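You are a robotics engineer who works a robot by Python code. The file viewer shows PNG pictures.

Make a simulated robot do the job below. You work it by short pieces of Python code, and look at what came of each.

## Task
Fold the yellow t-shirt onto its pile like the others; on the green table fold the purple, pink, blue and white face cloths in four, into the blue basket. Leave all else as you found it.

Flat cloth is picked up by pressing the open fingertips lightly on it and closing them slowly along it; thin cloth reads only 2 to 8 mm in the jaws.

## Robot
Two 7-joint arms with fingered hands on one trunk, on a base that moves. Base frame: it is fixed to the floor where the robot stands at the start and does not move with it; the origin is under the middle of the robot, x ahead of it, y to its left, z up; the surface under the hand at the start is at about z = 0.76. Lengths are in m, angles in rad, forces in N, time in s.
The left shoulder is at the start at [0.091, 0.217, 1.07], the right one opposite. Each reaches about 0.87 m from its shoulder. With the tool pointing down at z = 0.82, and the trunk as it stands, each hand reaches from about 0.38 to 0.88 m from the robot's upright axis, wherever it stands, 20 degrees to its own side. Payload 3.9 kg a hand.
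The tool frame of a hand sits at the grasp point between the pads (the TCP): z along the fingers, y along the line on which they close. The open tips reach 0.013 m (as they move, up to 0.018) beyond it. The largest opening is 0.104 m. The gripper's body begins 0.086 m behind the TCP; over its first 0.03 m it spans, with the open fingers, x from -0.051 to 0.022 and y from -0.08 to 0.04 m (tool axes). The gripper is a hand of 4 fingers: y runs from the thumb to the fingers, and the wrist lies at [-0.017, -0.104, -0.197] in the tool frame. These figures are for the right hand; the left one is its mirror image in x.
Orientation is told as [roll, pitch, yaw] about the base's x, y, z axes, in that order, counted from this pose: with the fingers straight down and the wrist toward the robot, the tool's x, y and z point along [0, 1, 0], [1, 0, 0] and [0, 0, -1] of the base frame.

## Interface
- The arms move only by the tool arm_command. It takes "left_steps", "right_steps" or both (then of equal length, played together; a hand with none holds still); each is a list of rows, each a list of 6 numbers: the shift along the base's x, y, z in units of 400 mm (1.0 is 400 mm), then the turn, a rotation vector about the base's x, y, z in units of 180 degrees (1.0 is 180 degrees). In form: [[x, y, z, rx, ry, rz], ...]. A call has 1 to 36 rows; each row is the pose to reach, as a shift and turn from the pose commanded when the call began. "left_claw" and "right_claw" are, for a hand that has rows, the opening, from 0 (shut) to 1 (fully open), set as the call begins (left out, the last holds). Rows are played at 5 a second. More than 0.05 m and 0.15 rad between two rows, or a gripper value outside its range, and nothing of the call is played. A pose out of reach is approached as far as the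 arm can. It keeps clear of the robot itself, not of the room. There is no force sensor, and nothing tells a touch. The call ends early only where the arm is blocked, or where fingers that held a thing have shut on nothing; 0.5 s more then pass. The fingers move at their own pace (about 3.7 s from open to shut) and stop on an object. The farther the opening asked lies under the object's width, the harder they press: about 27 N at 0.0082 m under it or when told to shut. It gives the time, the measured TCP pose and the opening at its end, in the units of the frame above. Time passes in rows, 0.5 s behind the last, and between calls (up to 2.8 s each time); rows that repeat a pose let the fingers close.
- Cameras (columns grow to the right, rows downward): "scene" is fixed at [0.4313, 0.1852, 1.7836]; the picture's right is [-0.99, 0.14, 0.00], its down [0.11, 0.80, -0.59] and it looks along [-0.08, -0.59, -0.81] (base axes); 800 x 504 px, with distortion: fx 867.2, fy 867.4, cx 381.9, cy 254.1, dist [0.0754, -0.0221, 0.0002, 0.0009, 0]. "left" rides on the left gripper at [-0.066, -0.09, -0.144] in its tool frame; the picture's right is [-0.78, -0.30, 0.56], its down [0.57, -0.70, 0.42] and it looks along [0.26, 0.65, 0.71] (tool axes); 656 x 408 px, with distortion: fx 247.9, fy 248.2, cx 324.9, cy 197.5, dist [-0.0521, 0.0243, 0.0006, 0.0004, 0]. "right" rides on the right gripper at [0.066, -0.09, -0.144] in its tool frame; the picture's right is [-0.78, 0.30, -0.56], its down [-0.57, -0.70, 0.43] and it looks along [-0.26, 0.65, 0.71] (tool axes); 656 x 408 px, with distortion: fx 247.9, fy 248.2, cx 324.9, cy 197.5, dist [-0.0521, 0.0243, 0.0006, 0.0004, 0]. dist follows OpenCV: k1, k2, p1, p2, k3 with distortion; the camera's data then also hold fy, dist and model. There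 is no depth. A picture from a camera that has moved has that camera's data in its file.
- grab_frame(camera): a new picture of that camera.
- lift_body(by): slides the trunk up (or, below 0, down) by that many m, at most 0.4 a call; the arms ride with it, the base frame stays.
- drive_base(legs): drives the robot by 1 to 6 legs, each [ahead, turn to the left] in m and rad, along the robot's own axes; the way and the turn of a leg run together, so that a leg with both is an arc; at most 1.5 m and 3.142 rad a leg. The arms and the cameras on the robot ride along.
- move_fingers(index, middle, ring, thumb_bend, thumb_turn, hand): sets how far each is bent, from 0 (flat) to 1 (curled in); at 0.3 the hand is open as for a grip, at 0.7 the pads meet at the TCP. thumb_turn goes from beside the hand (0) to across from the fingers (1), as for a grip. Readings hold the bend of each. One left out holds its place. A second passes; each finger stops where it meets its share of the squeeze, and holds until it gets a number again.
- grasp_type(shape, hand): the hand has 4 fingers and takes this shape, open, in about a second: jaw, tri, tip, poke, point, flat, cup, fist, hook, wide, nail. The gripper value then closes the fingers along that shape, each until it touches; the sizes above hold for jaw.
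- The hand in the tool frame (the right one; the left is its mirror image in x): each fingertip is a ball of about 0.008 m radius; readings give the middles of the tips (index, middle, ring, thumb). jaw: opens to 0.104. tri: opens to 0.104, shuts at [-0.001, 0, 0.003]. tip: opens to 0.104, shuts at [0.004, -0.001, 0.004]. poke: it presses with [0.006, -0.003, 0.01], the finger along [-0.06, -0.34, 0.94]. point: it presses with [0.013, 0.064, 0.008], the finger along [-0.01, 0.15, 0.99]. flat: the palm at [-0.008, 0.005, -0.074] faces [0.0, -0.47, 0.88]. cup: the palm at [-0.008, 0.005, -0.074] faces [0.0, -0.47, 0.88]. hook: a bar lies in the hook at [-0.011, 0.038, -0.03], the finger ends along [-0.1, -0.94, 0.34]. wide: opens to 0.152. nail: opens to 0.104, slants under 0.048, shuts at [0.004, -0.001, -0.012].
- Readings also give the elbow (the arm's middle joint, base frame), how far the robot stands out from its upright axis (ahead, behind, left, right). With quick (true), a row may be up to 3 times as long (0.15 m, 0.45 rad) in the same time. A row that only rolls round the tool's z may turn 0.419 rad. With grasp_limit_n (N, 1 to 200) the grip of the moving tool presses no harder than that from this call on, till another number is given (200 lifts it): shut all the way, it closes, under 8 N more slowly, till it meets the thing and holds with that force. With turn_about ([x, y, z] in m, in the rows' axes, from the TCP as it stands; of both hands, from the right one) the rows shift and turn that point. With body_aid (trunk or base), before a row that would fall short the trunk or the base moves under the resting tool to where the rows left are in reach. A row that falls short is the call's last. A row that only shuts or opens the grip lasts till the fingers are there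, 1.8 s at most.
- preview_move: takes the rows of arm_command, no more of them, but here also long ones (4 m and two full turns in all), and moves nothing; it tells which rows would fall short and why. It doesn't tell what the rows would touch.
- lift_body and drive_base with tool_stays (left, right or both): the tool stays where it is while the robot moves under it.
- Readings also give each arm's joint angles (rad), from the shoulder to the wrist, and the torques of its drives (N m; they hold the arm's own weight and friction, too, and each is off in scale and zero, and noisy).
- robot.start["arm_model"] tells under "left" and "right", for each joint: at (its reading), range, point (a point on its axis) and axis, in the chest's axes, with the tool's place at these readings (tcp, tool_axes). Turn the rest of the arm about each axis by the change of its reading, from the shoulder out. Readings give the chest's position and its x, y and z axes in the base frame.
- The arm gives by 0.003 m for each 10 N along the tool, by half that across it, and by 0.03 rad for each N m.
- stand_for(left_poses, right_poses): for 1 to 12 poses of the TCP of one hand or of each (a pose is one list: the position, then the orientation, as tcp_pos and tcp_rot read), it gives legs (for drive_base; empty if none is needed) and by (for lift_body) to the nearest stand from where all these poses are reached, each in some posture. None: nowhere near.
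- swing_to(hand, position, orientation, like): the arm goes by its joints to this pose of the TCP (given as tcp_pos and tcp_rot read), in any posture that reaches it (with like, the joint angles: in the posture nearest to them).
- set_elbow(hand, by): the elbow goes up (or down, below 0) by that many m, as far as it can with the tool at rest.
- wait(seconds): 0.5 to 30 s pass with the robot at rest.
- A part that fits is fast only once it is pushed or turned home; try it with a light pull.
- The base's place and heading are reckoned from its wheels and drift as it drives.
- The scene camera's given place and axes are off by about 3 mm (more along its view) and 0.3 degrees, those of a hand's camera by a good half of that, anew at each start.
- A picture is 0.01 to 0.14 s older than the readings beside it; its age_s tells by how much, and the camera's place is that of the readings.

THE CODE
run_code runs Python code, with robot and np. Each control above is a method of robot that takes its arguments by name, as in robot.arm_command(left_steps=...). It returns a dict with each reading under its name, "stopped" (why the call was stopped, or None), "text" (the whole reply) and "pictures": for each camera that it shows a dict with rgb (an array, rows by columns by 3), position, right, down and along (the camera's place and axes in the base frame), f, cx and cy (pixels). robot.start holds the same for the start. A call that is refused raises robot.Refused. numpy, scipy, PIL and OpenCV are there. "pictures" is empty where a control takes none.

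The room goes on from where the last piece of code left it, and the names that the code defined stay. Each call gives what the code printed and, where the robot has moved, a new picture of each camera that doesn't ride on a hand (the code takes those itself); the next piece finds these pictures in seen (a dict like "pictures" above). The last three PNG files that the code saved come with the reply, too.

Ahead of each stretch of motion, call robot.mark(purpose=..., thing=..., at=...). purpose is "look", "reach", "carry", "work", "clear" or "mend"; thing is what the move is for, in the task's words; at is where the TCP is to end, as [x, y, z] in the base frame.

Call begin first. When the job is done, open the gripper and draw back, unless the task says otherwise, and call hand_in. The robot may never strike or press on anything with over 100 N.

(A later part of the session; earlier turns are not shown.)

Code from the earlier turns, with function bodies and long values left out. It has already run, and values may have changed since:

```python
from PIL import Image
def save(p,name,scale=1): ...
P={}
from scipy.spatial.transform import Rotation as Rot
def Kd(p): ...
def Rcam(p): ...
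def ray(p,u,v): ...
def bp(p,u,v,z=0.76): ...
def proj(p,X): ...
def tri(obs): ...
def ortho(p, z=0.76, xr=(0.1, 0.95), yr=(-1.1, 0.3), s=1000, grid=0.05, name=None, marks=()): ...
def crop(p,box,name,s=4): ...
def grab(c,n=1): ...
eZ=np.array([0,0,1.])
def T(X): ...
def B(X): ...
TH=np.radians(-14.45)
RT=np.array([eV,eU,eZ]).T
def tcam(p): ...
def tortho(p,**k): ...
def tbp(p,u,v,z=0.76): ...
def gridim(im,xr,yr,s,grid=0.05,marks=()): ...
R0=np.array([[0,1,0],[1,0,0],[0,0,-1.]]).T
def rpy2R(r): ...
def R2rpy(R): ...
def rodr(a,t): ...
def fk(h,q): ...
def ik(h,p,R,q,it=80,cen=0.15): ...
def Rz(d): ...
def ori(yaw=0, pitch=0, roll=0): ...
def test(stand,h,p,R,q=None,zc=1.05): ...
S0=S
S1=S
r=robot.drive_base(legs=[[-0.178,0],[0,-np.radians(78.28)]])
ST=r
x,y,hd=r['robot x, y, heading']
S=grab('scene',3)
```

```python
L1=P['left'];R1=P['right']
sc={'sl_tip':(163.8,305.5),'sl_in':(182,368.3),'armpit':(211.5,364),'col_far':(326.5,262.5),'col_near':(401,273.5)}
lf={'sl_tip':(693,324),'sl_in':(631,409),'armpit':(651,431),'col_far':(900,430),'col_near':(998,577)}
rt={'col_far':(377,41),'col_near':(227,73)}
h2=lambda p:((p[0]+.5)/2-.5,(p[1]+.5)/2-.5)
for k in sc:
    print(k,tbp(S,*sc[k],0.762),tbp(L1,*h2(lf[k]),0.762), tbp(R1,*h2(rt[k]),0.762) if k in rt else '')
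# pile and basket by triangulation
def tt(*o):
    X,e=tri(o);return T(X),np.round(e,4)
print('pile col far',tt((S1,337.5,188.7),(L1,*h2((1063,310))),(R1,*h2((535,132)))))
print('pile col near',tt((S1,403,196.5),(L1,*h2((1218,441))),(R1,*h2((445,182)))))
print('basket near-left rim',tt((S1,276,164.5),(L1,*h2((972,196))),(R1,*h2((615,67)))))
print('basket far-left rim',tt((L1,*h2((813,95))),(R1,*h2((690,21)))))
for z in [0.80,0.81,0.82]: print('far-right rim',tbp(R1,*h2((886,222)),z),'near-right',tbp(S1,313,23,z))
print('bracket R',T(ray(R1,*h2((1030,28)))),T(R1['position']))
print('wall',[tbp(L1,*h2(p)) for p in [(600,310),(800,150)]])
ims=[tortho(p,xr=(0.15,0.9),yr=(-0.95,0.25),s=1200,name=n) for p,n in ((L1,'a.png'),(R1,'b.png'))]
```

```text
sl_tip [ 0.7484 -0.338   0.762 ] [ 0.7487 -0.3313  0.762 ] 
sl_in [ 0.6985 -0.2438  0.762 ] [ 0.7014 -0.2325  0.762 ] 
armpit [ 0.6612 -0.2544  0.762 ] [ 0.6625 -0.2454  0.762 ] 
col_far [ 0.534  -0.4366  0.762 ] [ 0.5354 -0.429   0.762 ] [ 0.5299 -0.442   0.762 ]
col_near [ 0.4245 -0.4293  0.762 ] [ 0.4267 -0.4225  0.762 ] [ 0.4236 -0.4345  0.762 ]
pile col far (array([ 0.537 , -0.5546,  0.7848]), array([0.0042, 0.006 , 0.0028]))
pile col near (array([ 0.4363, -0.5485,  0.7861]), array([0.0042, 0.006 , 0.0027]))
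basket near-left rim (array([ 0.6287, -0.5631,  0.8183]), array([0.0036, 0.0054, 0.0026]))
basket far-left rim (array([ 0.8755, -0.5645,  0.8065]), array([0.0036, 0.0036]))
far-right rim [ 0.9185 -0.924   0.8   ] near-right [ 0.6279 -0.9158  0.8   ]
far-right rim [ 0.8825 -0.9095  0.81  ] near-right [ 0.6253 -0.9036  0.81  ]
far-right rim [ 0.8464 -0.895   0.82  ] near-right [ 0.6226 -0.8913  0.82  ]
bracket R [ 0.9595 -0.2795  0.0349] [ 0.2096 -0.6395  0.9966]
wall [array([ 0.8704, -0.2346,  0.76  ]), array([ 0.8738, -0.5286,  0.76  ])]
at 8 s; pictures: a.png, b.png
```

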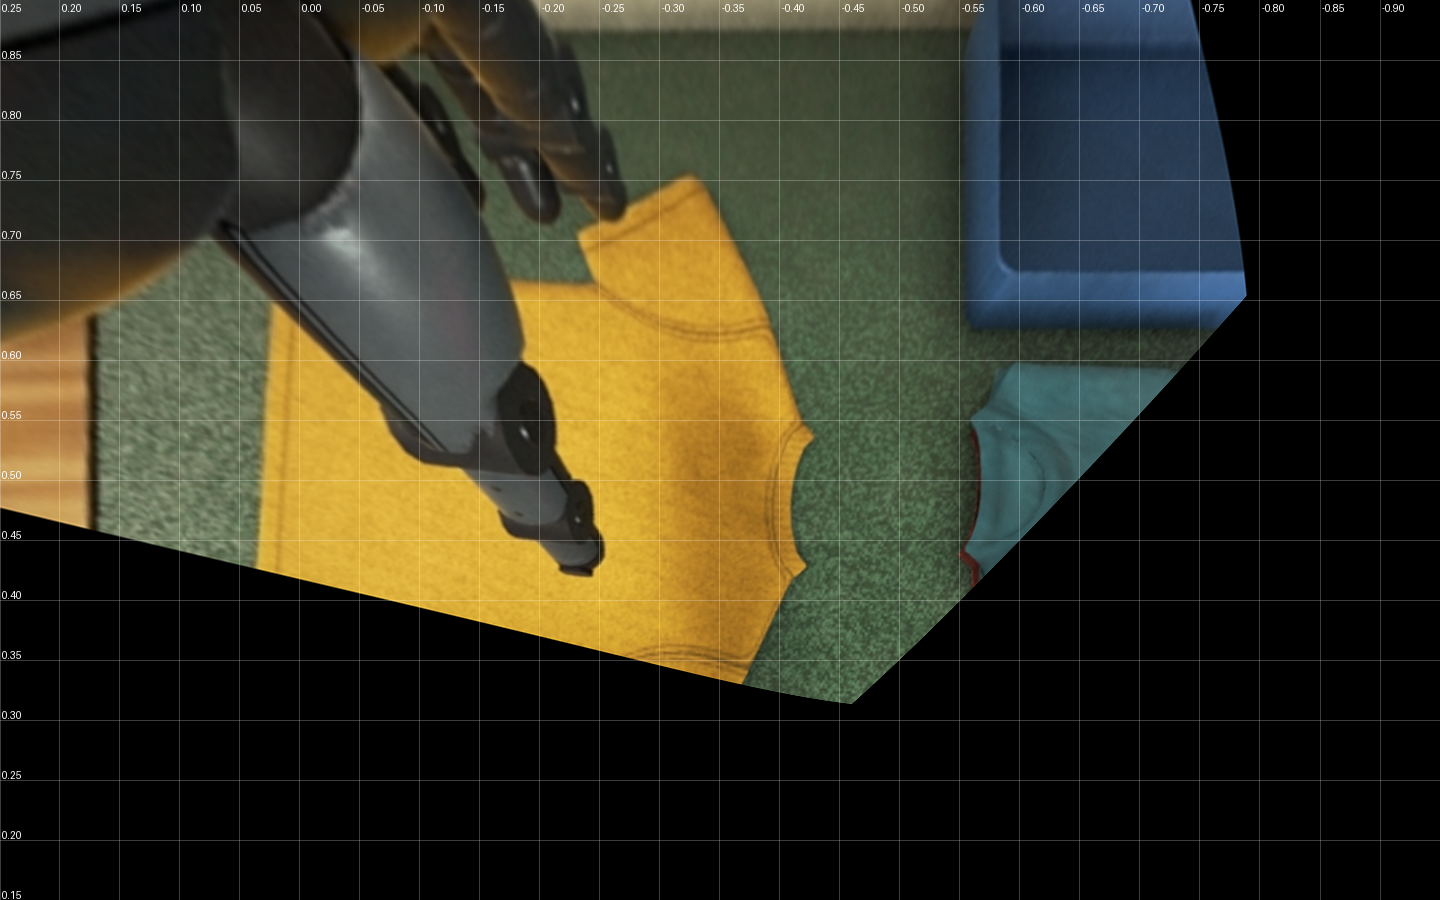

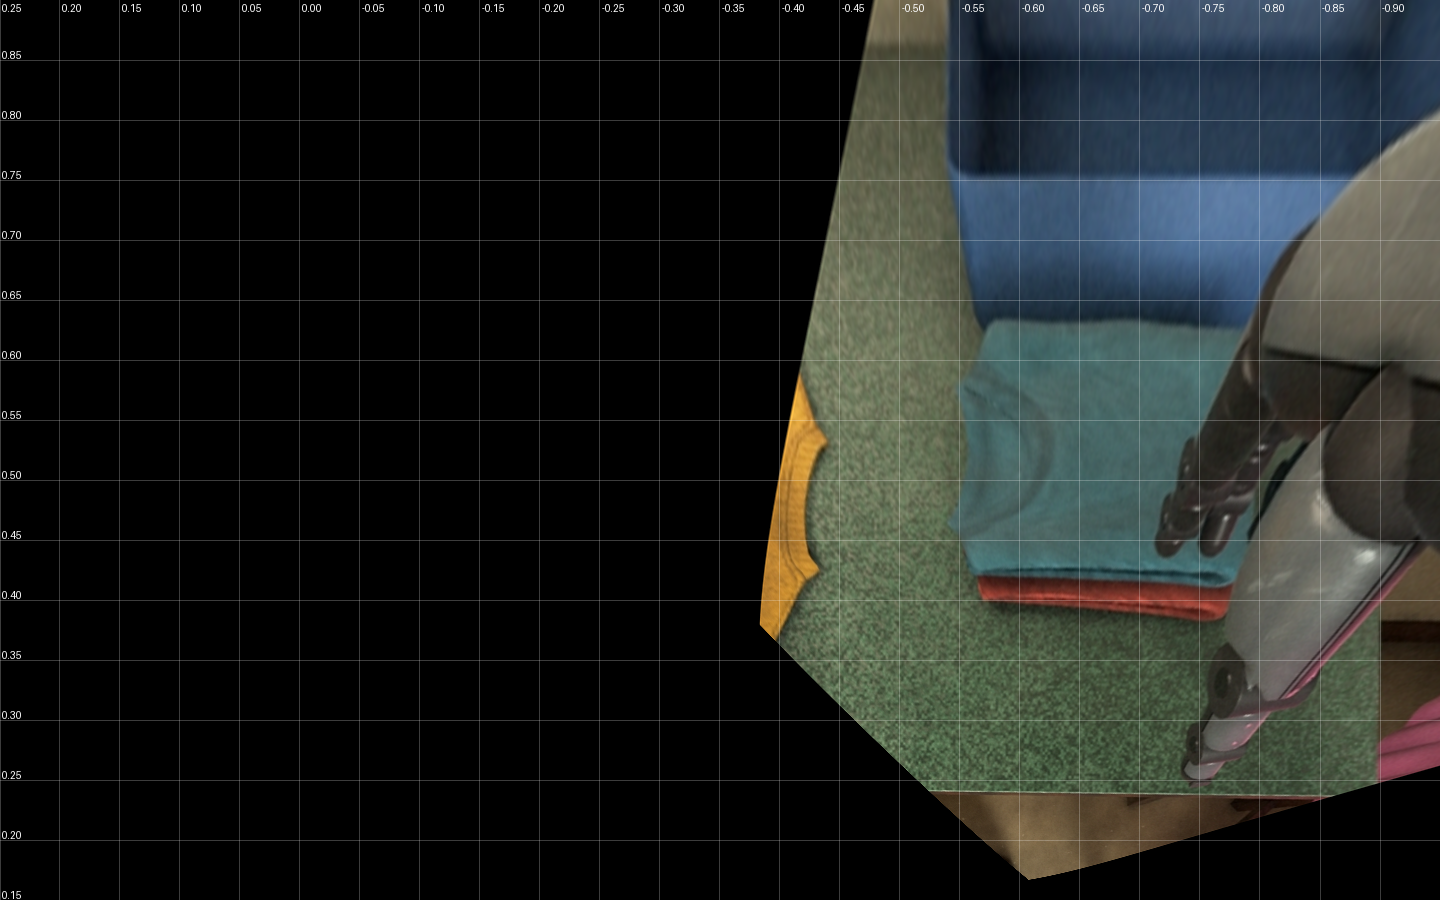

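```python
from scipy.interpolate import CubicSpline, PchipInterpolator
from scipy.spatial.transform import RotationSpline, Slerp
HANDS=('left','right')
def meas(h,r=None):
    r=r or ST
    return T(r[h+'_tcp_pos']),RT.T@rpy2R(r[h+'_tcp_rot'])
CMD={}
def sync(hs=HANDS):
    for h in hs: CMD[h]=meas(h)
sync()
def ypr(R):
    e=Rot.from_matrix(R@R0.T).as_euler('ZYX',degrees=True); return np.array([e[0],-e[1],e[2]])
def curve(h,wps,start=None):
    p0,Ra=start or CMD[h]
    ps=[p0]+[np.array(w[0],float) for w in wps]; Rs=[Ra]
    for w in wps: Rs.append(Rs[-1] if len(w)<2 or w[1] is None else w[1])
    rs=Rot.from_matrix(np.array(Rs))
    d=[max(np.linalg.norm(ps[i+1]-ps[i]),(rs[i+1]*rs[i].inv()).magnitude()/3.0,1e-5) for i in range(len(ps)-1)]
    t=np.r_[0,np.cumsum(d)]
    return t,PchipInterpolator(t,np.array(ps)),Slerp(t,rs)
def ease(n,a=0.2):
    x=np.linspace(0,1,400); v=np.minimum(1,np.minimum(x,1-x)/a*0.85+0.15) if a>0 else np.ones_like(x)
    s=np.r_[0,np.cumsum((v[1:]+v[:-1])/2)]; s/=s[-1]
    return np.interp(np.arange(1,n+1)/n,x,s)
def sample(c,n,a=0.2):
    t,f,g=c; tt_=np.linspace(0,t[-1],300); P_=f(tt_); R_=g(tt_)
    dl=np.maximum(np.linalg.norm(np.diff(P_,axis=0),axis=1),(R_[1:]*R_[:-1].inv()).magnitude()/3.0)+1e-12
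    s=np.r_[0,np.cumsum(dl)]; ts=np.clip(np.interp(ease(n,a)*s[-1],s,tt_),0,t[-1])
    return [(f(x),g(x).as_matrix()) for x in ts],s[-1]
def plan(step=0.04,a=0.2,n=None,**w):
    cs={h:curve(h,w[h]) for h in w}
    if n is None:
        Lm=max(sample(c,2)[1] for c in cs.values()); n=max(2,int(np.ceil(Lm/step/(1-0.85*a))))
    return {h:sample(cs[h],n,a)[0] for h in cs}
def rows(h,path):
    p0,Ra=CMD[h]
    return [list(map(float,np.r_[B(p-p0)/0.4,B(Rot.from_matrix(R@Ra.T).as_rotvec())/np.pi])) for p,R in path]
def prev(paths):
    n=len(next(iter(paths.values()))); idx=list(range(n)) if n<=36 else list(np.linspace(0,n-1,36).round().astype(int))
    r=robot.preview_move(**{h+'_steps':rows(h,[paths[h][i] for i in idx]) for h in paths}); print('preview',n,'rows:',r['text']); return r
def show(hs=HANDS):
    for h in hs:
        p,R=meas(h); print(h,'p',p,'err',((p-CMD[h][0])*1000).round(1),'ypr',ypr(R).round(1),'gap',ST[h+'_finger_gap'],'bend',ST[h+'_bend'],'\n    q',np.array(ST[h+'_joint angles']).round(2),'tau',np.array(ST[h+'_joint torques']).round(1),'elb',T(ST[h+'_elbow']).round(2))
    print('t',ST['clock'],'chest z',ST['chest position'][2],'stopped',ST['stopped'])
def play(paths,claw={},quiet=False,**kw):
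    global ST
    n=len(next(iter(paths.values())))
    for i in range(0,n,36):
        k={h+'_steps':rows(h,paths[h][i:i+36]) for h in paths}
        if i==0: k.update({h+'_claw':float(claw[h]) for h in claw})
        r=robot.arm_command(**k,**kw); ST=r
        for h in paths: CMD[h]=paths[h][min(i+36,n)-1]
        bad=r['stopped'] or any(np.linalg.norm(meas(h)[0]-CMD[h][0])>0.015 for h in paths)
        if bad:
            print('!!',r['text']); show(list(paths)); sync(list(paths)); raise RuntimeError('move fell short')
    if not quiet: show(list(paths))
    return r
def mark(purpose,thing,at): robot.mark(purpose=purpose,thing=thing,at=[float(x) for x in B(at)])
pa=plan(left=[((0.42,-0.12,0.90),ori(-5)),((0.36,-0.005,0.815),ori(-4))],right=[((0.30,-0.5,0.85),ori(10)),((0.273,-0.297,0.815),ori(10))])
prev(pa)
for tgt in [dict(left=[((0.36,-0.005,0.772),ori(-4)),((0.46,-0.01,0.78),ori(-4)),((0.655,-0.02,0.772),ori(-4))],right=[((0.273,-0.297,0.772),ori(10)),((0.4,-0.3,0.87),ori(10)),((0.5,-0.31,0.78),ori(10)),((0.715,-0.33,0.772),ori(0))])]:
    prev(plan(**tgt))
```

```text
preview 13 rows: right hand would fall short: row 4, 5, 6, 7, 8, 9, 10, 11, 12, 13 (row 4: joint 1, 4 at its end (1 is at the shoulder); short by 0.03 m and 0.017 rad; another posture of the arm reaches the last pose; with body_aid the robot looks for a place from which the rows are in reach)
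left fingertips at the last pose, as now bent (base frame): [[0.4, -0.124, 0.812], [0.408, -0.103, 0.811], [0.415, -0.08, 0.815], [0.291, -0.075, 0.814]]
right fingertips at the last pose, as now bent (base frame): [[0.25, -0.348, 0.812], [0.25, -0.371, 0.811], [0.248, -0.395, 0.815], [0.131, -0.35, 0.815]]
preview 29 rows: right hand would fall short: row 6, 7, 8, 9, 10, 11, 12, 13, 14, 15, 16, 17, 18, 19, 29 (row 6: the arm would meet the robot's body; short by 0.037 m and 0.017 rad; no clear posture reaches the last pose from here; it does with the base 0.1 m ahead and 0.0 to the left and the trunk moved by 0.15; it does with the tool turned by [0.262, -0.454, 0.0] rad about the base axes; with body_aid the robot looks for a place from which the rows are in reach)
left fingertips at the last pose, as now bent (base frame): [[0.682, -0.212, 0.769], [0.69, -0.191, 0.768], [0.697, -0.168, 0.772], [0.572, -0.163, 0.771]]
right fingertips at the last pose, as now bent (base frame): [[0.67, -0.5, 0.769], [0.666, -0.523, 0.768], [0.66, -0.546, 0.772], [0.552, -0.482, 0.771]]
at 8 s; pictures: scene
```

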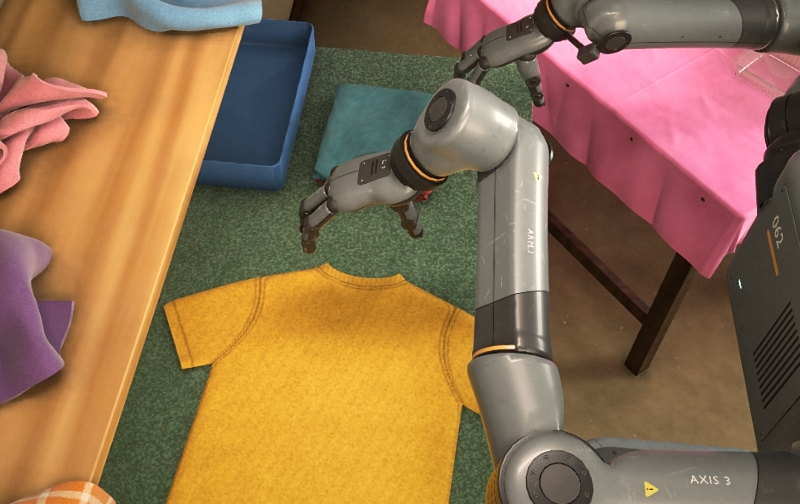

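```python
def stand_now():
    c=T(ST['chest position']); ax=T(ST['chest axes'][0]); return (c[0],c[1],np.degrees(np.arctan2(ax[1],ax[0]))),c[2]
SEEDS=[[1,0.8,-1,1.8,1.2,-1.1,0],[-0.3,1.2,0.3,2.2,1.4,-1.1,0],[0.3,0.3,-1,2.3,0,-1.5,0.5],[0.5,1.2,-0.7,2.2,1.5,-1.1,-0.5]]
def best(h,p,R,st=None,zc=None):
    s,z=stand_now(); out=[]
    for q in SEEDS:
        q,e,er,mg,pts=test(st or s,h,p,R,q,zc or z); out.append((round(mg-20*e-5*er,2),q.round(2),pts[3].round(2)))
    return max(out,key=lambda o:o[0])
for zc in [1.05,1.12,1.2]:
    for yaw in [10,30,55]:
        print(zc,yaw,best('right',(0.275,-0.30,0.772),ori(yaw),zc=zc))
    print('  left',best('left',(0.36,-0.005,0.772),ori(-4),zc=zc))
for yaw in [10,25,45]:
    print(yaw);prev(plan(right=[((0.42,-0.60,0.87),ori(15)),((0.42,-0.42,0.86),ori(yaw)),((0.275,-0.30,0.80),ori(yaw)),((0.275,-0.30,0.772),ori(yaw))]))
```

```text
1.05 10 (np.float64(0.1), array([-0.21,  0.01, -0.81,  2.41, -0.45, -1.66,  0.36]), array([-0.08, -0.45,  0.76]))
1.05 30 (np.float64(-0.05), array([-0.11,  0.21, -0.71,  2.49, -0.04, -1.65,  0.21]), array([-0.04, -0.52,  0.76]))
1.05 55 (np.float64(-0.85), array([ 0.18,  0.82, -0.67,  2.49,  0.65, -1.34,  0.26]), array([ 0.04, -0.67,  0.85]))
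  left (np.float64(0.09), array([ 0.  ,  1.12, -0.36,  2.42,  0.54, -1.25,  0.86]), array([-0.02,  0.23,  0.91]))
1.12 10 (np.float64(0.19), array([-0.24,  0.23, -0.83,  2.32, -0.37, -1.45,  0.57]), array([-0.09, -0.52,  0.84]))
1.12 30 (np.float64(0.12), array([-0.14,  0.46, -0.78,  2.4 , -0.  , -1.36,  0.38]), array([-0.05, -0.58,  0.85]))
1.12 55 (np.float64(0.09), array([ 0.07,  0.79, -0.76,  2.43,  0.51, -1.18,  0.17]), array([ 0.01, -0.66,  0.9 ]))
  left (np.float64(0.22), array([-0.09,  0.92, -0.43,  2.29,  0.33, -1.17,  0.75]), array([-0.04,  0.2 ,  0.93]))
1.2 10 (np.float64(0.36), array([-0.16,  0.47, -0.92,  2.15, -0.32, -1.24,  0.87]), array([-0.06, -0.59,  0.93]))
1.2 30 (np.float64(0.3), array([-0.03,  0.69, -0.95,  2.22, -0.03, -1.07,  0.66]), array([-0.02, -0.64,  0.96]))
1.2 55 (np.float64(0.28), array([ 0.08,  0.83, -0.93,  2.24,  0.41, -0.93,  0.2 ]), array([ 0.01, -0.67,  0.99]))
  left (np.float64(0.42), array([-0.1 ,  0.88, -0.57,  2.1 ,  0.19, -0.97,  0.8 ]), array([-0.05,  0.18,  1.  ]))
10
preview 18 rows: every row is in reach
right fingertips at the last pose, as now bent (base frame): [[0.251, -0.351, 0.769], [0.251, -0.374, 0.768], [0.249, -0.398, 0.772], [0.132, -0.354, 0.772]]
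25
preview 18 rows: every row is in reach
right fingertips at the last pose, as now bent (base frame): [[0.248, -0.336, 0.769], [0.253, -0.358, 0.768], [0.257, -0.382, 0.772], [0.133, -0.369, 0.771]]
45
preview 18 rows: every row is in reach
right fingertips at the last pose, as now bent (base frame): [[0.236, -0.318, 0.769], [0.249, -0.337, 0.768], [0.261, -0.358, 0.772], [0.14, -0.389, 0.771]]
at 8 s; pictures: scene
```

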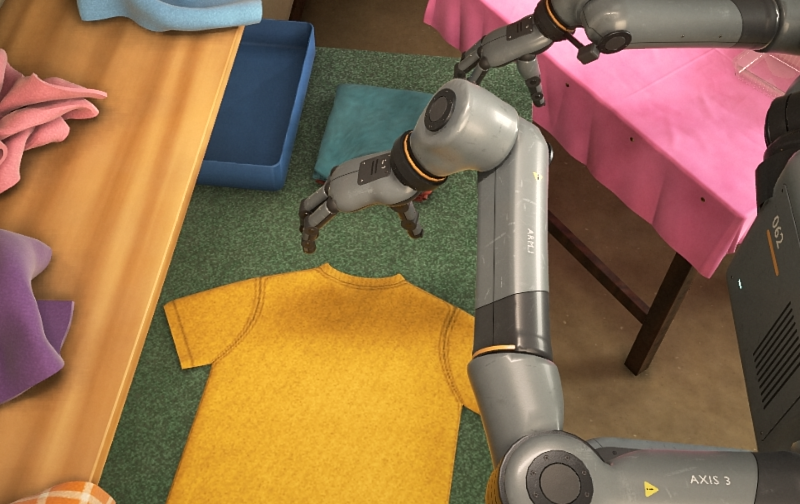

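```python
pa=plan(left=[((0.43,-0.15,0.91),ori(-5)),((0.362,-0.005,0.805),ori(-4))],right=[((0.42,-0.60,0.87),ori(12)),((0.41,-0.42,0.86),ori(15)),((0.275,-0.298,0.805),ori(15))])
r=prev(pa)
if 'every row' in r['text']:
    mark('reach','yellow t-shirt',(0.275,-0.298,0.805))
    play(pa,claw=dict(left=0.28,right=0.28))
    print(ST['left_fingertips'],ST['right_fingertips'])
def tips(h):
    p,R=meas(h); return np.array(ST[h+'_fingertips'])@R.T+p
def look(h,c,half=0.12,z=0.763,name=None,s=None,n=2):
    p=grab(h,n); P[h]=p
    s=s or 400/half
    a=tortho(p,z=z,xr=(c[0]-half,c[0]+half),yr=(c[1]-half,c[1]+half),s=s,grid=0.02 if half<0.13 else 0.05,marks=tips(h) if h!='scene' else ())
    b=np.array(Image.fromarray(p['rgb']).resize((int(p['rgb'].shape[1]*a.shape[0]/p['rgb'].shape[0]),a.shape[0]),Image.LANCZOS))
    Image.fromarray(np.hstack([b,a])).save(name or h+'.png'); return p
look('left',(0.38,-0.01));look('right',(0.29,-0.30))
print(tips('left'),tips('right'))
```

```text
preview 17 rows: every row is in reach
left fingertips at the last pose, as now bent (base frame): [[0.402, -0.125, 0.802], [0.41, -0.103, 0.801], [0.417, -0.08, 0.805], [0.292, -0.076, 0.804]]
right fingertips at the last pose, as now bent (base frame): [[0.251, -0.344, 0.802], [0.252, -0.367, 0.801], [0.253, -0.391, 0.805], [0.132, -0.357, 0.804]]
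left p [ 0.3618 -0.0046  0.8047] err [-0.2  0.4 -0.3] ypr [-4.1  0.1 -0.2] gap 0.0293 bend [0.59, 0.59, 0.59, 0.59, 1.0] 
    q [ 0.56  1.72 -0.92  2.5   0.7  -0.9   1.27] tau [ 5.6  5.7  5.3 -0.3 -1.5  0.3  0. ] elb [0.01 0.26 1.09]
right p [ 0.2747 -0.2971  0.8061] err [-0.3  0.9  1.1] ypr [15.3  0.1  0. ] gap 0.029 bend [0.59, 0.59, 0.59, 0.59, 1.0] 
    q [ 0.03  0.23 -0.81  2.51 -0.19 -1.82  0.53] tau [ 7.  -1.4  2.3  4.8 -0.6  0.8 -0.1] elb [-0.   -0.52  0.76]
t 12.0 chest z 1.0507 stopped None
[[-0.0098, 0.0216, 0.0042], [0.0112, 0.0218, 0.0036], [0.0303, 0.0228, 0.0003], [0.0007, -0.0236, 0.0026]] [[0.0096, 0.022, 0.0038], [-0.0117, 0.0217, 0.004], [-0.0304, 0.0237, 0.0009], [-0.0002, -0.0242, 0.0027]]
[[ 0.3826 -0.0159  0.8006]
 [ 0.3843  0.005   0.8011]
 [ 0.3867  0.024   0.8043]
 [ 0.3383 -0.0022  0.8021]] [[ 0.2934 -0.2821  0.8023]
 [ 0.2988 -0.3027  0.8021]
 [ 0.3056 -0.3202  0.8052]
 [ 0.2514 -0.3037  0.8034]]
at 12 s; pictures: scene
```

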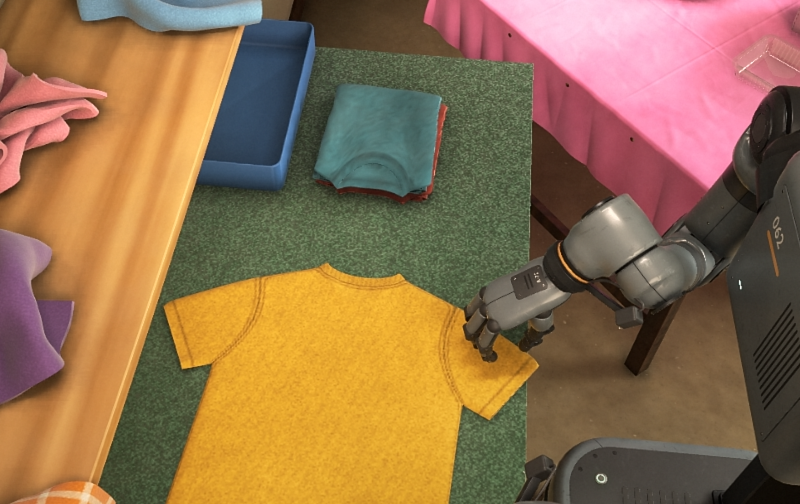

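View /workdir/runs/start0/left.png

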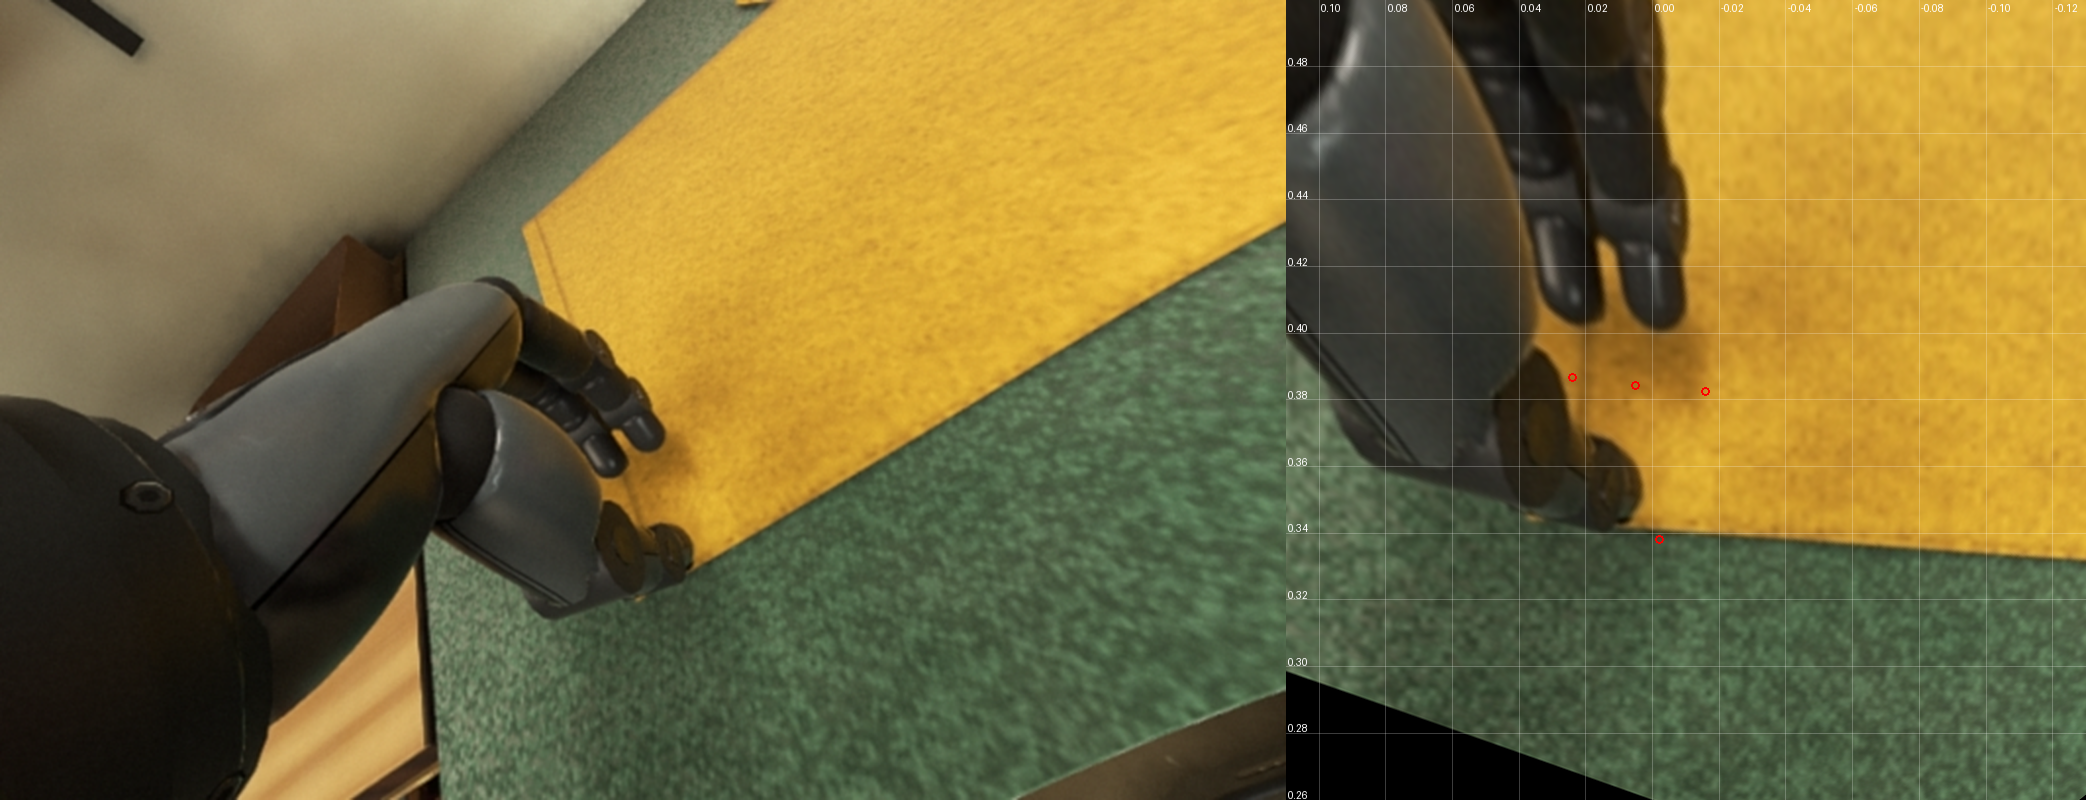

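View /workdir/runs/start0/right.png

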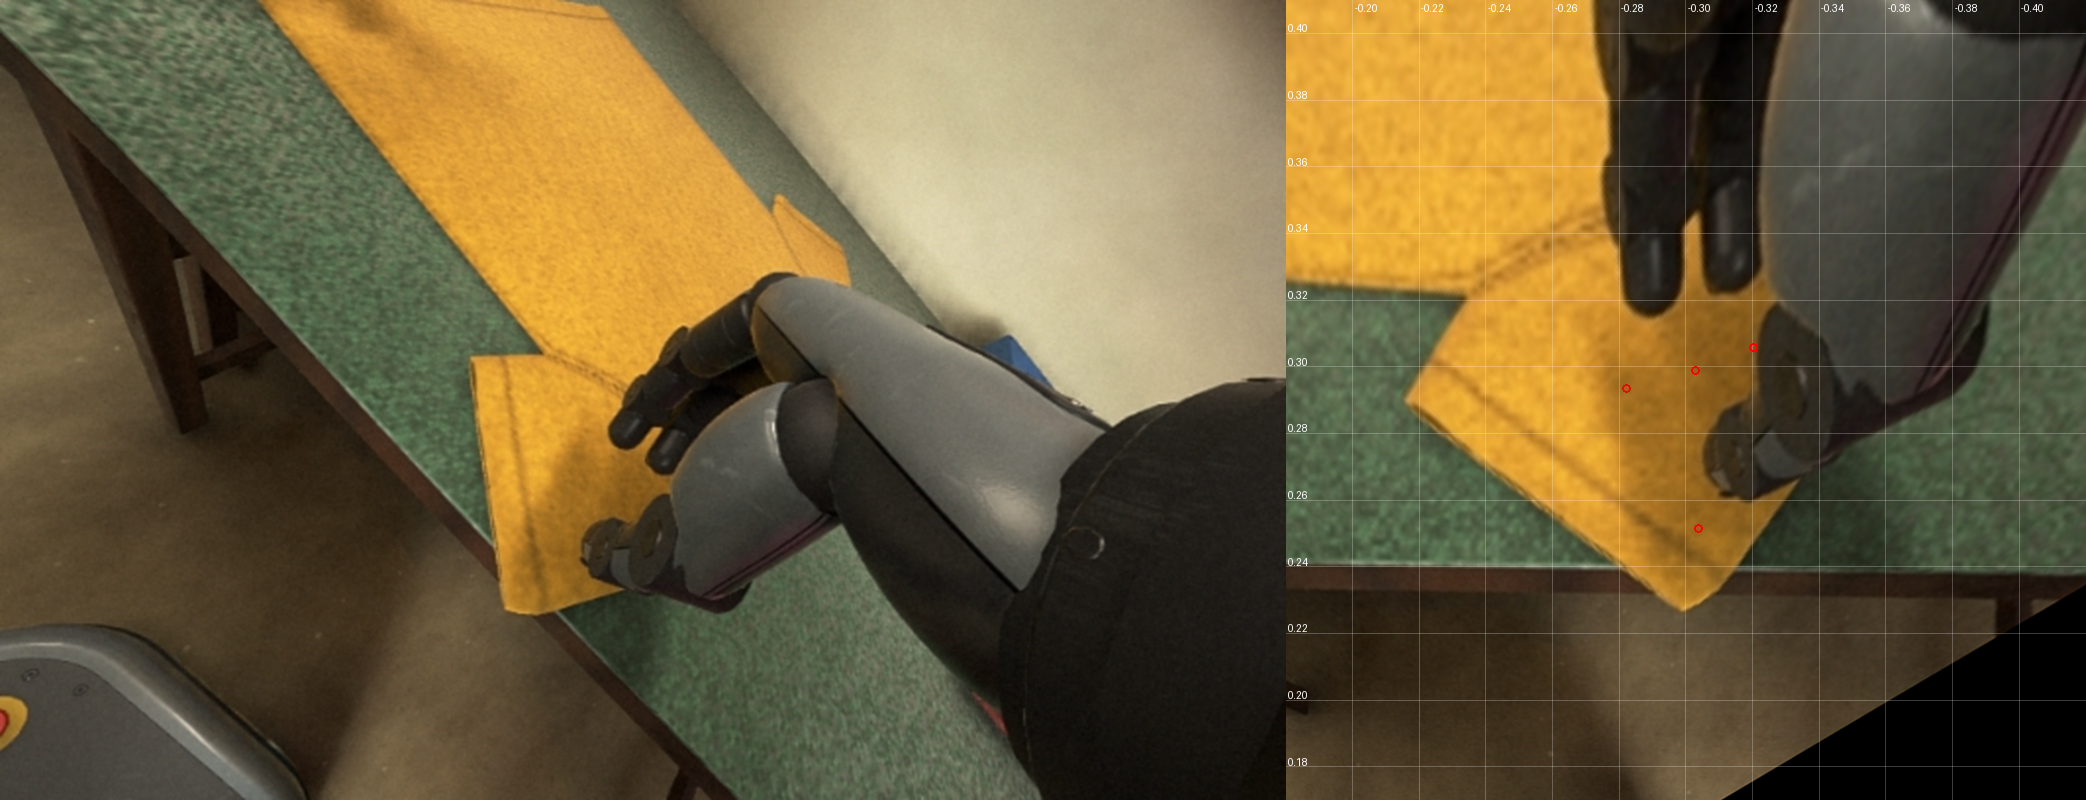

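```python
def look(h,c,half=0.12,z=0.763,name=None,n=2):
    p=grab(h,n); P[h]=p
    a=tortho(p,z=z,xr=(c[0]-half,c[0]+half),yr=(c[1]-half,c[1]+half),s=300/half,grid=0.02 if half<0.13 else 0.05,marks=tips(h) if h!='scene' else ())
    b=np.array(Image.fromarray(p['rgb']).resize((int(p['rgb'].shape[1]*a.shape[0]/p['rgb'].shape[0]),a.shape[0]),Image.LANCZOS))
    Image.fromarray(np.hstack([b,a])).save(name or h+'.png'); return p
mark('reach','yellow t-shirt',(0.275,-0.298,0.773))
play(plan(step=0.01,left=[((0.366,-0.004,0.777),ori(-4))],right=[((0.274,-0.298,0.777),ori(15))]))
print(ST['left_fingertips'],ST['right_fingertips'])
play(plan(n=2,left=[((0.366,-0.004,0.773),ori(-4))],right=[((0.274,-0.298,0.773),ori(15))]))
print(ST['left_fingertips'],ST['right_fingertips'])
look('left',(0.38,-0.01));look('right',(0.29,-0.30))
```

```text
left p [ 0.3659 -0.0039  0.7768] err [-0.1  0.1 -0.2] ypr [-4.1  0.1 -0.1] gap 0.0293 bend [0.59, 0.59, 0.59, 0.59, 1.0] 
    q [ 0.52  1.64 -0.96  2.45  0.6  -0.9   1.28] tau [ 6.2  6.   5.5  0.9 -1.7  0.4  0.1] elb [0.02 0.26 1.07]
right p [ 0.2745 -0.2969  0.7769] err [ 0.5  1.1 -0.1] ypr [14.9 -0.  -0.1] gap 0.029 bend [0.59, 0.59, 0.59, 0.59, 1.0] 
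    q [-0.04  0.27 -0.83  2.48 -0.22 -1.71  0.55] tau [ 5.5 -2.   1.8  5.4 -0.7  0.7 -0.1] elb [-0.02 -0.53  0.77]
t 13.1 chest z 1.0507 stopped None
[[-0.0098, 0.0216, 0.0042], [0.0112, 0.0218, 0.0036], [0.0303, 0.0228, 0.0003], [0.0007, -0.0236, 0.0026]] [[0.0096, 0.022, 0.0038], [-0.0117, 0.0217, 0.004], [-0.0304, 0.0237, 0.0009], [-0.0002, -0.0242, 0.0027]]
left p [ 0.366  -0.0039  0.774 ] err [0.  0.1 1. ] ypr [-4.1  0.2 -0.2] gap 0.0295 bend [0.59, 0.59, 0.59, 0.59, 1.0] 
    q [ 0.52  1.64 -0.97  2.44  0.59 -0.9   1.28] tau [ 5.3  5.7  4.9  0.9 -1.2  0.5  0. ] elb [0.02 0.26 1.07]
right p [ 0.2739 -0.2971  0.7732] err [-0.1  0.9  0.2] ypr [14.9 -0.  -0.1] gap 0.029 bend [0.59, 0.59, 0.59, 0.59, 1.0] 
    q [-0.05  0.28 -0.83  2.47 -0.22 -1.7   0.56] tau [ 5.4 -1.3  1.8  5.6 -0.7  1.  -0.1] elb [-0.03 -0.53  0.77]
t 13.7 chest z 1.0507 stopped None
[[-0.0098, 0.0216, 0.0042], [0.0112, 0.0218, 0.0036], [0.0303, 0.0228, 0.0003], [0.0007, -0.0236, 0.0026]] [[0.0096, 0.022, 0.0038], [-0.0117, 0.0217, 0.004], [-0.0304, 0.0237, 0.0009], [-0.0002, -0.0242, 0.0027]]
at 14 s; pictures: scene, left.png, right.png
```

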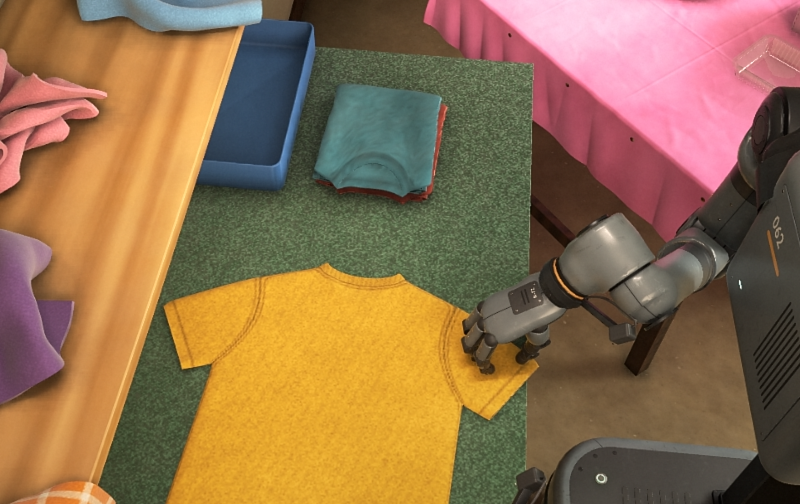

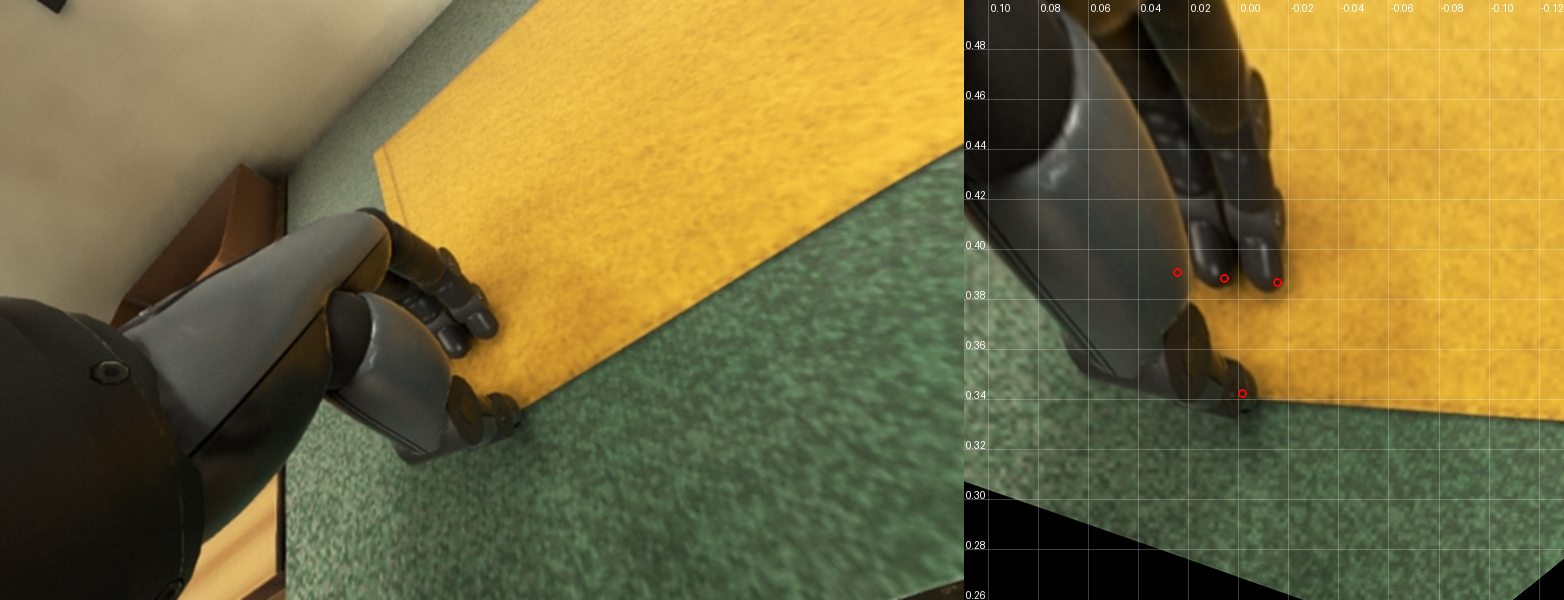

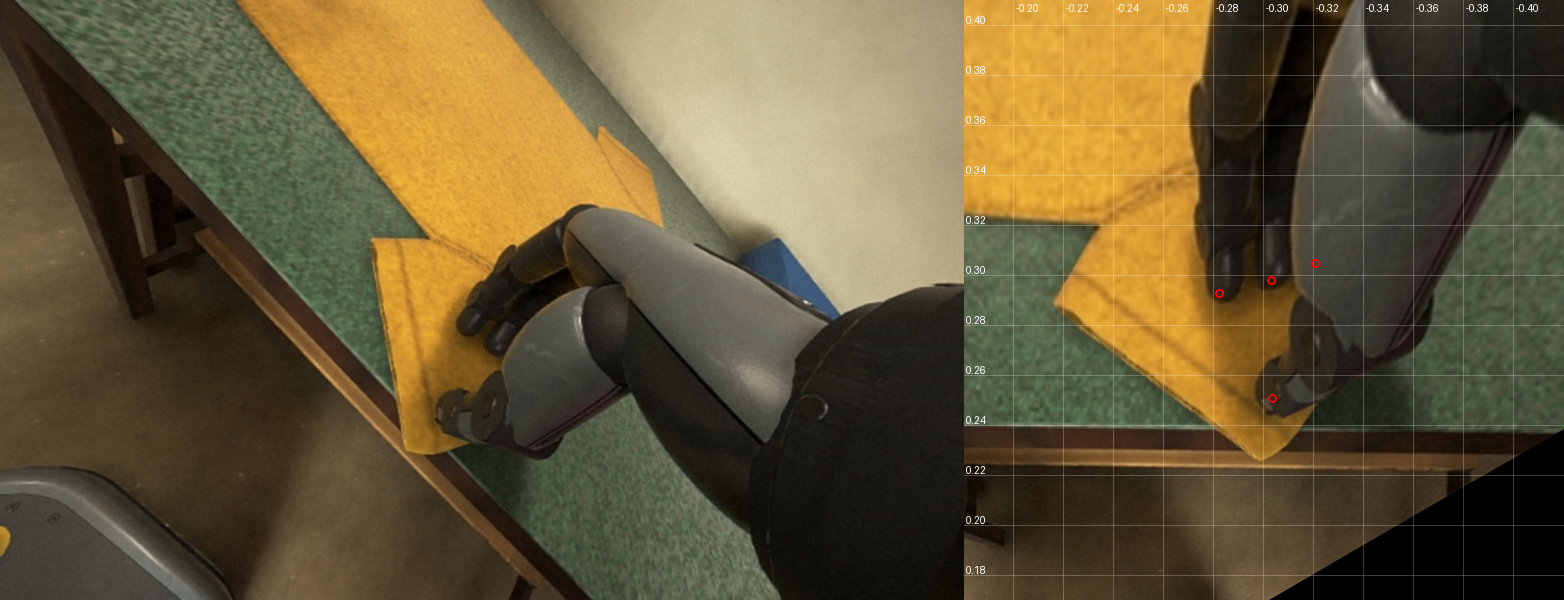

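```python
play(plan(n=2,left=[((0.366,-0.004,0.772),ori(-4))],right=[((0.274,-0.298,0.769),ori(15))]))
print(ST['left_fingertips'],ST['right_fingertips'])
```

```text
left p [ 0.3662 -0.0038  0.7737] err [0.2 0.2 1.7] ypr [-4.1  0.3 -0.1] gap 0.0295 bend [0.59, 0.59, 0.59, 0.59, 1.0] 
    q [ 0.52  1.63 -0.97  2.44  0.58 -0.9   1.29] tau [ 4.4  4.7  4.5  0.5 -1.1  0.3  0. ] elb [0.02 0.26 1.07]
right p [ 0.274  -0.297   0.7706] err [-0.   1.   1.6] ypr [14.9  0.1  0. ] gap 0.029 bend [0.59, 0.59, 0.59, 0.59, 1.0] 
    q [-0.05  0.28 -0.83  2.47 -0.22 -1.68  0.56] tau [ 5.  -1.3  1.6  4.8 -0.4  0.4 -0.1] elb [-0.03 -0.53  0.77]
t 14.4 chest z 1.0508 stopped None
[[-0.0098, 0.0216, 0.0042], [0.0112, 0.0218, 0.0036], [0.0303, 0.0228, 0.0003], [0.0007, -0.0236, 0.0026]] [[0.0096, 0.022, 0.0038], [-0.0117, 0.0217, 0.004], [-0.0304, 0.0237, 0.0009], [-0.0007, -0.0228, 0.003]]
at 14 s; pictures: scene
```

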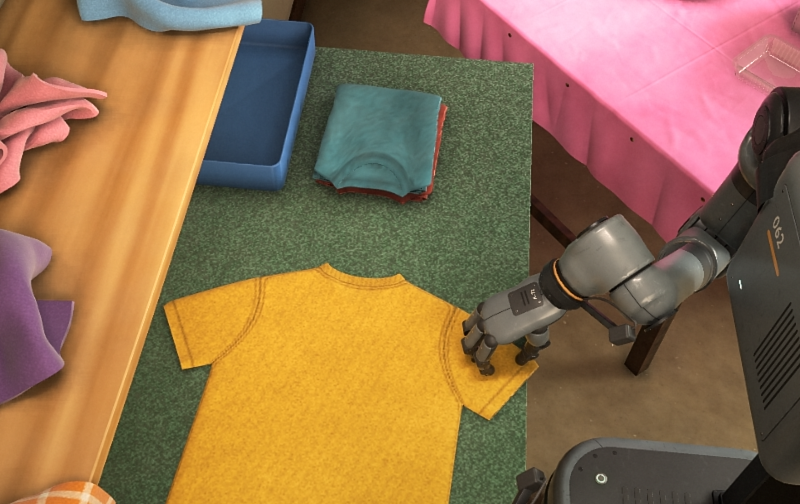

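```python
def pinch(hs,shift,dz=0.0,pitch=None,n=4,hold=3,**kw):
    paths={}
    for h in hs:
        p,R=CMD[h]; y=R[:,1].copy(); y[2]=0; y/=np.linalg.norm(y)
        s=shift[h] if isinstance(shift,dict) else shift
        Re=R if pitch is None else ori(ypr(R)[0],pitch,ypr(R)[2])
        paths[h]=[(p+(s*y+dz*eZ)*min(1,(i+1)/n),Re) for i in range(n+hold)]
    return play(paths,claw={h:0.0 for h in hs},**kw)
mark('work','yellow t-shirt',(0.286,-0.295,0.769))
pinch(HANDS,0.012,pitch=1.5)
print(ST['left_fingertips'],ST['right_fingertips'])
look('left',(0.38,-0.01));look('right',(0.29,-0.30))
```

```text
left p [ 0.3787 -0.0053  0.7744] err [ 0.7 -0.4  2.4] ypr [-4.2  1.5  0. ] gap 0.0 bend [0.68, 0.71, 0.72, 0.7, 1.0] 
    q [ 0.52  1.6  -0.97  2.41  0.56 -0.9   1.28] tau [ 5.6  5.7  4.   0.8 -0.5 -0.1 -0. ] elb [0.03 0.26 1.06]
right p [ 0.2856 -0.2945  0.7696] err [0.  0.4 0.6] ypr [14.9  1.3 -0.2] gap 0.0 bend [0.72, 0.73, 0.72, 0.66, 1.0] 
    q [-0.04  0.28 -0.82  2.44 -0.22 -1.66  0.56] tau [ 5.5 -1.3  1.7  5.5 -0.7  0.9 -0.1] elb [-0.02 -0.53  0.77]
t 16.2 chest z 1.0506 stopped None
[[-0.0069, 0.0053, 0.0046], [0.0101, 0.0039, 0.0033], [0.0291, -0.0001, 0.0011], [-0.0003, -0.0105, 0.0037]] [[0.0062, -0.0023, 0.0024], [-0.0112, -0.0007, 0.0023], [-0.0298, -0.0002, 0.0007], [-0.0012, -0.0106, 0.0005]]
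at 17 s; pictures: scene, left.png, right.png
```

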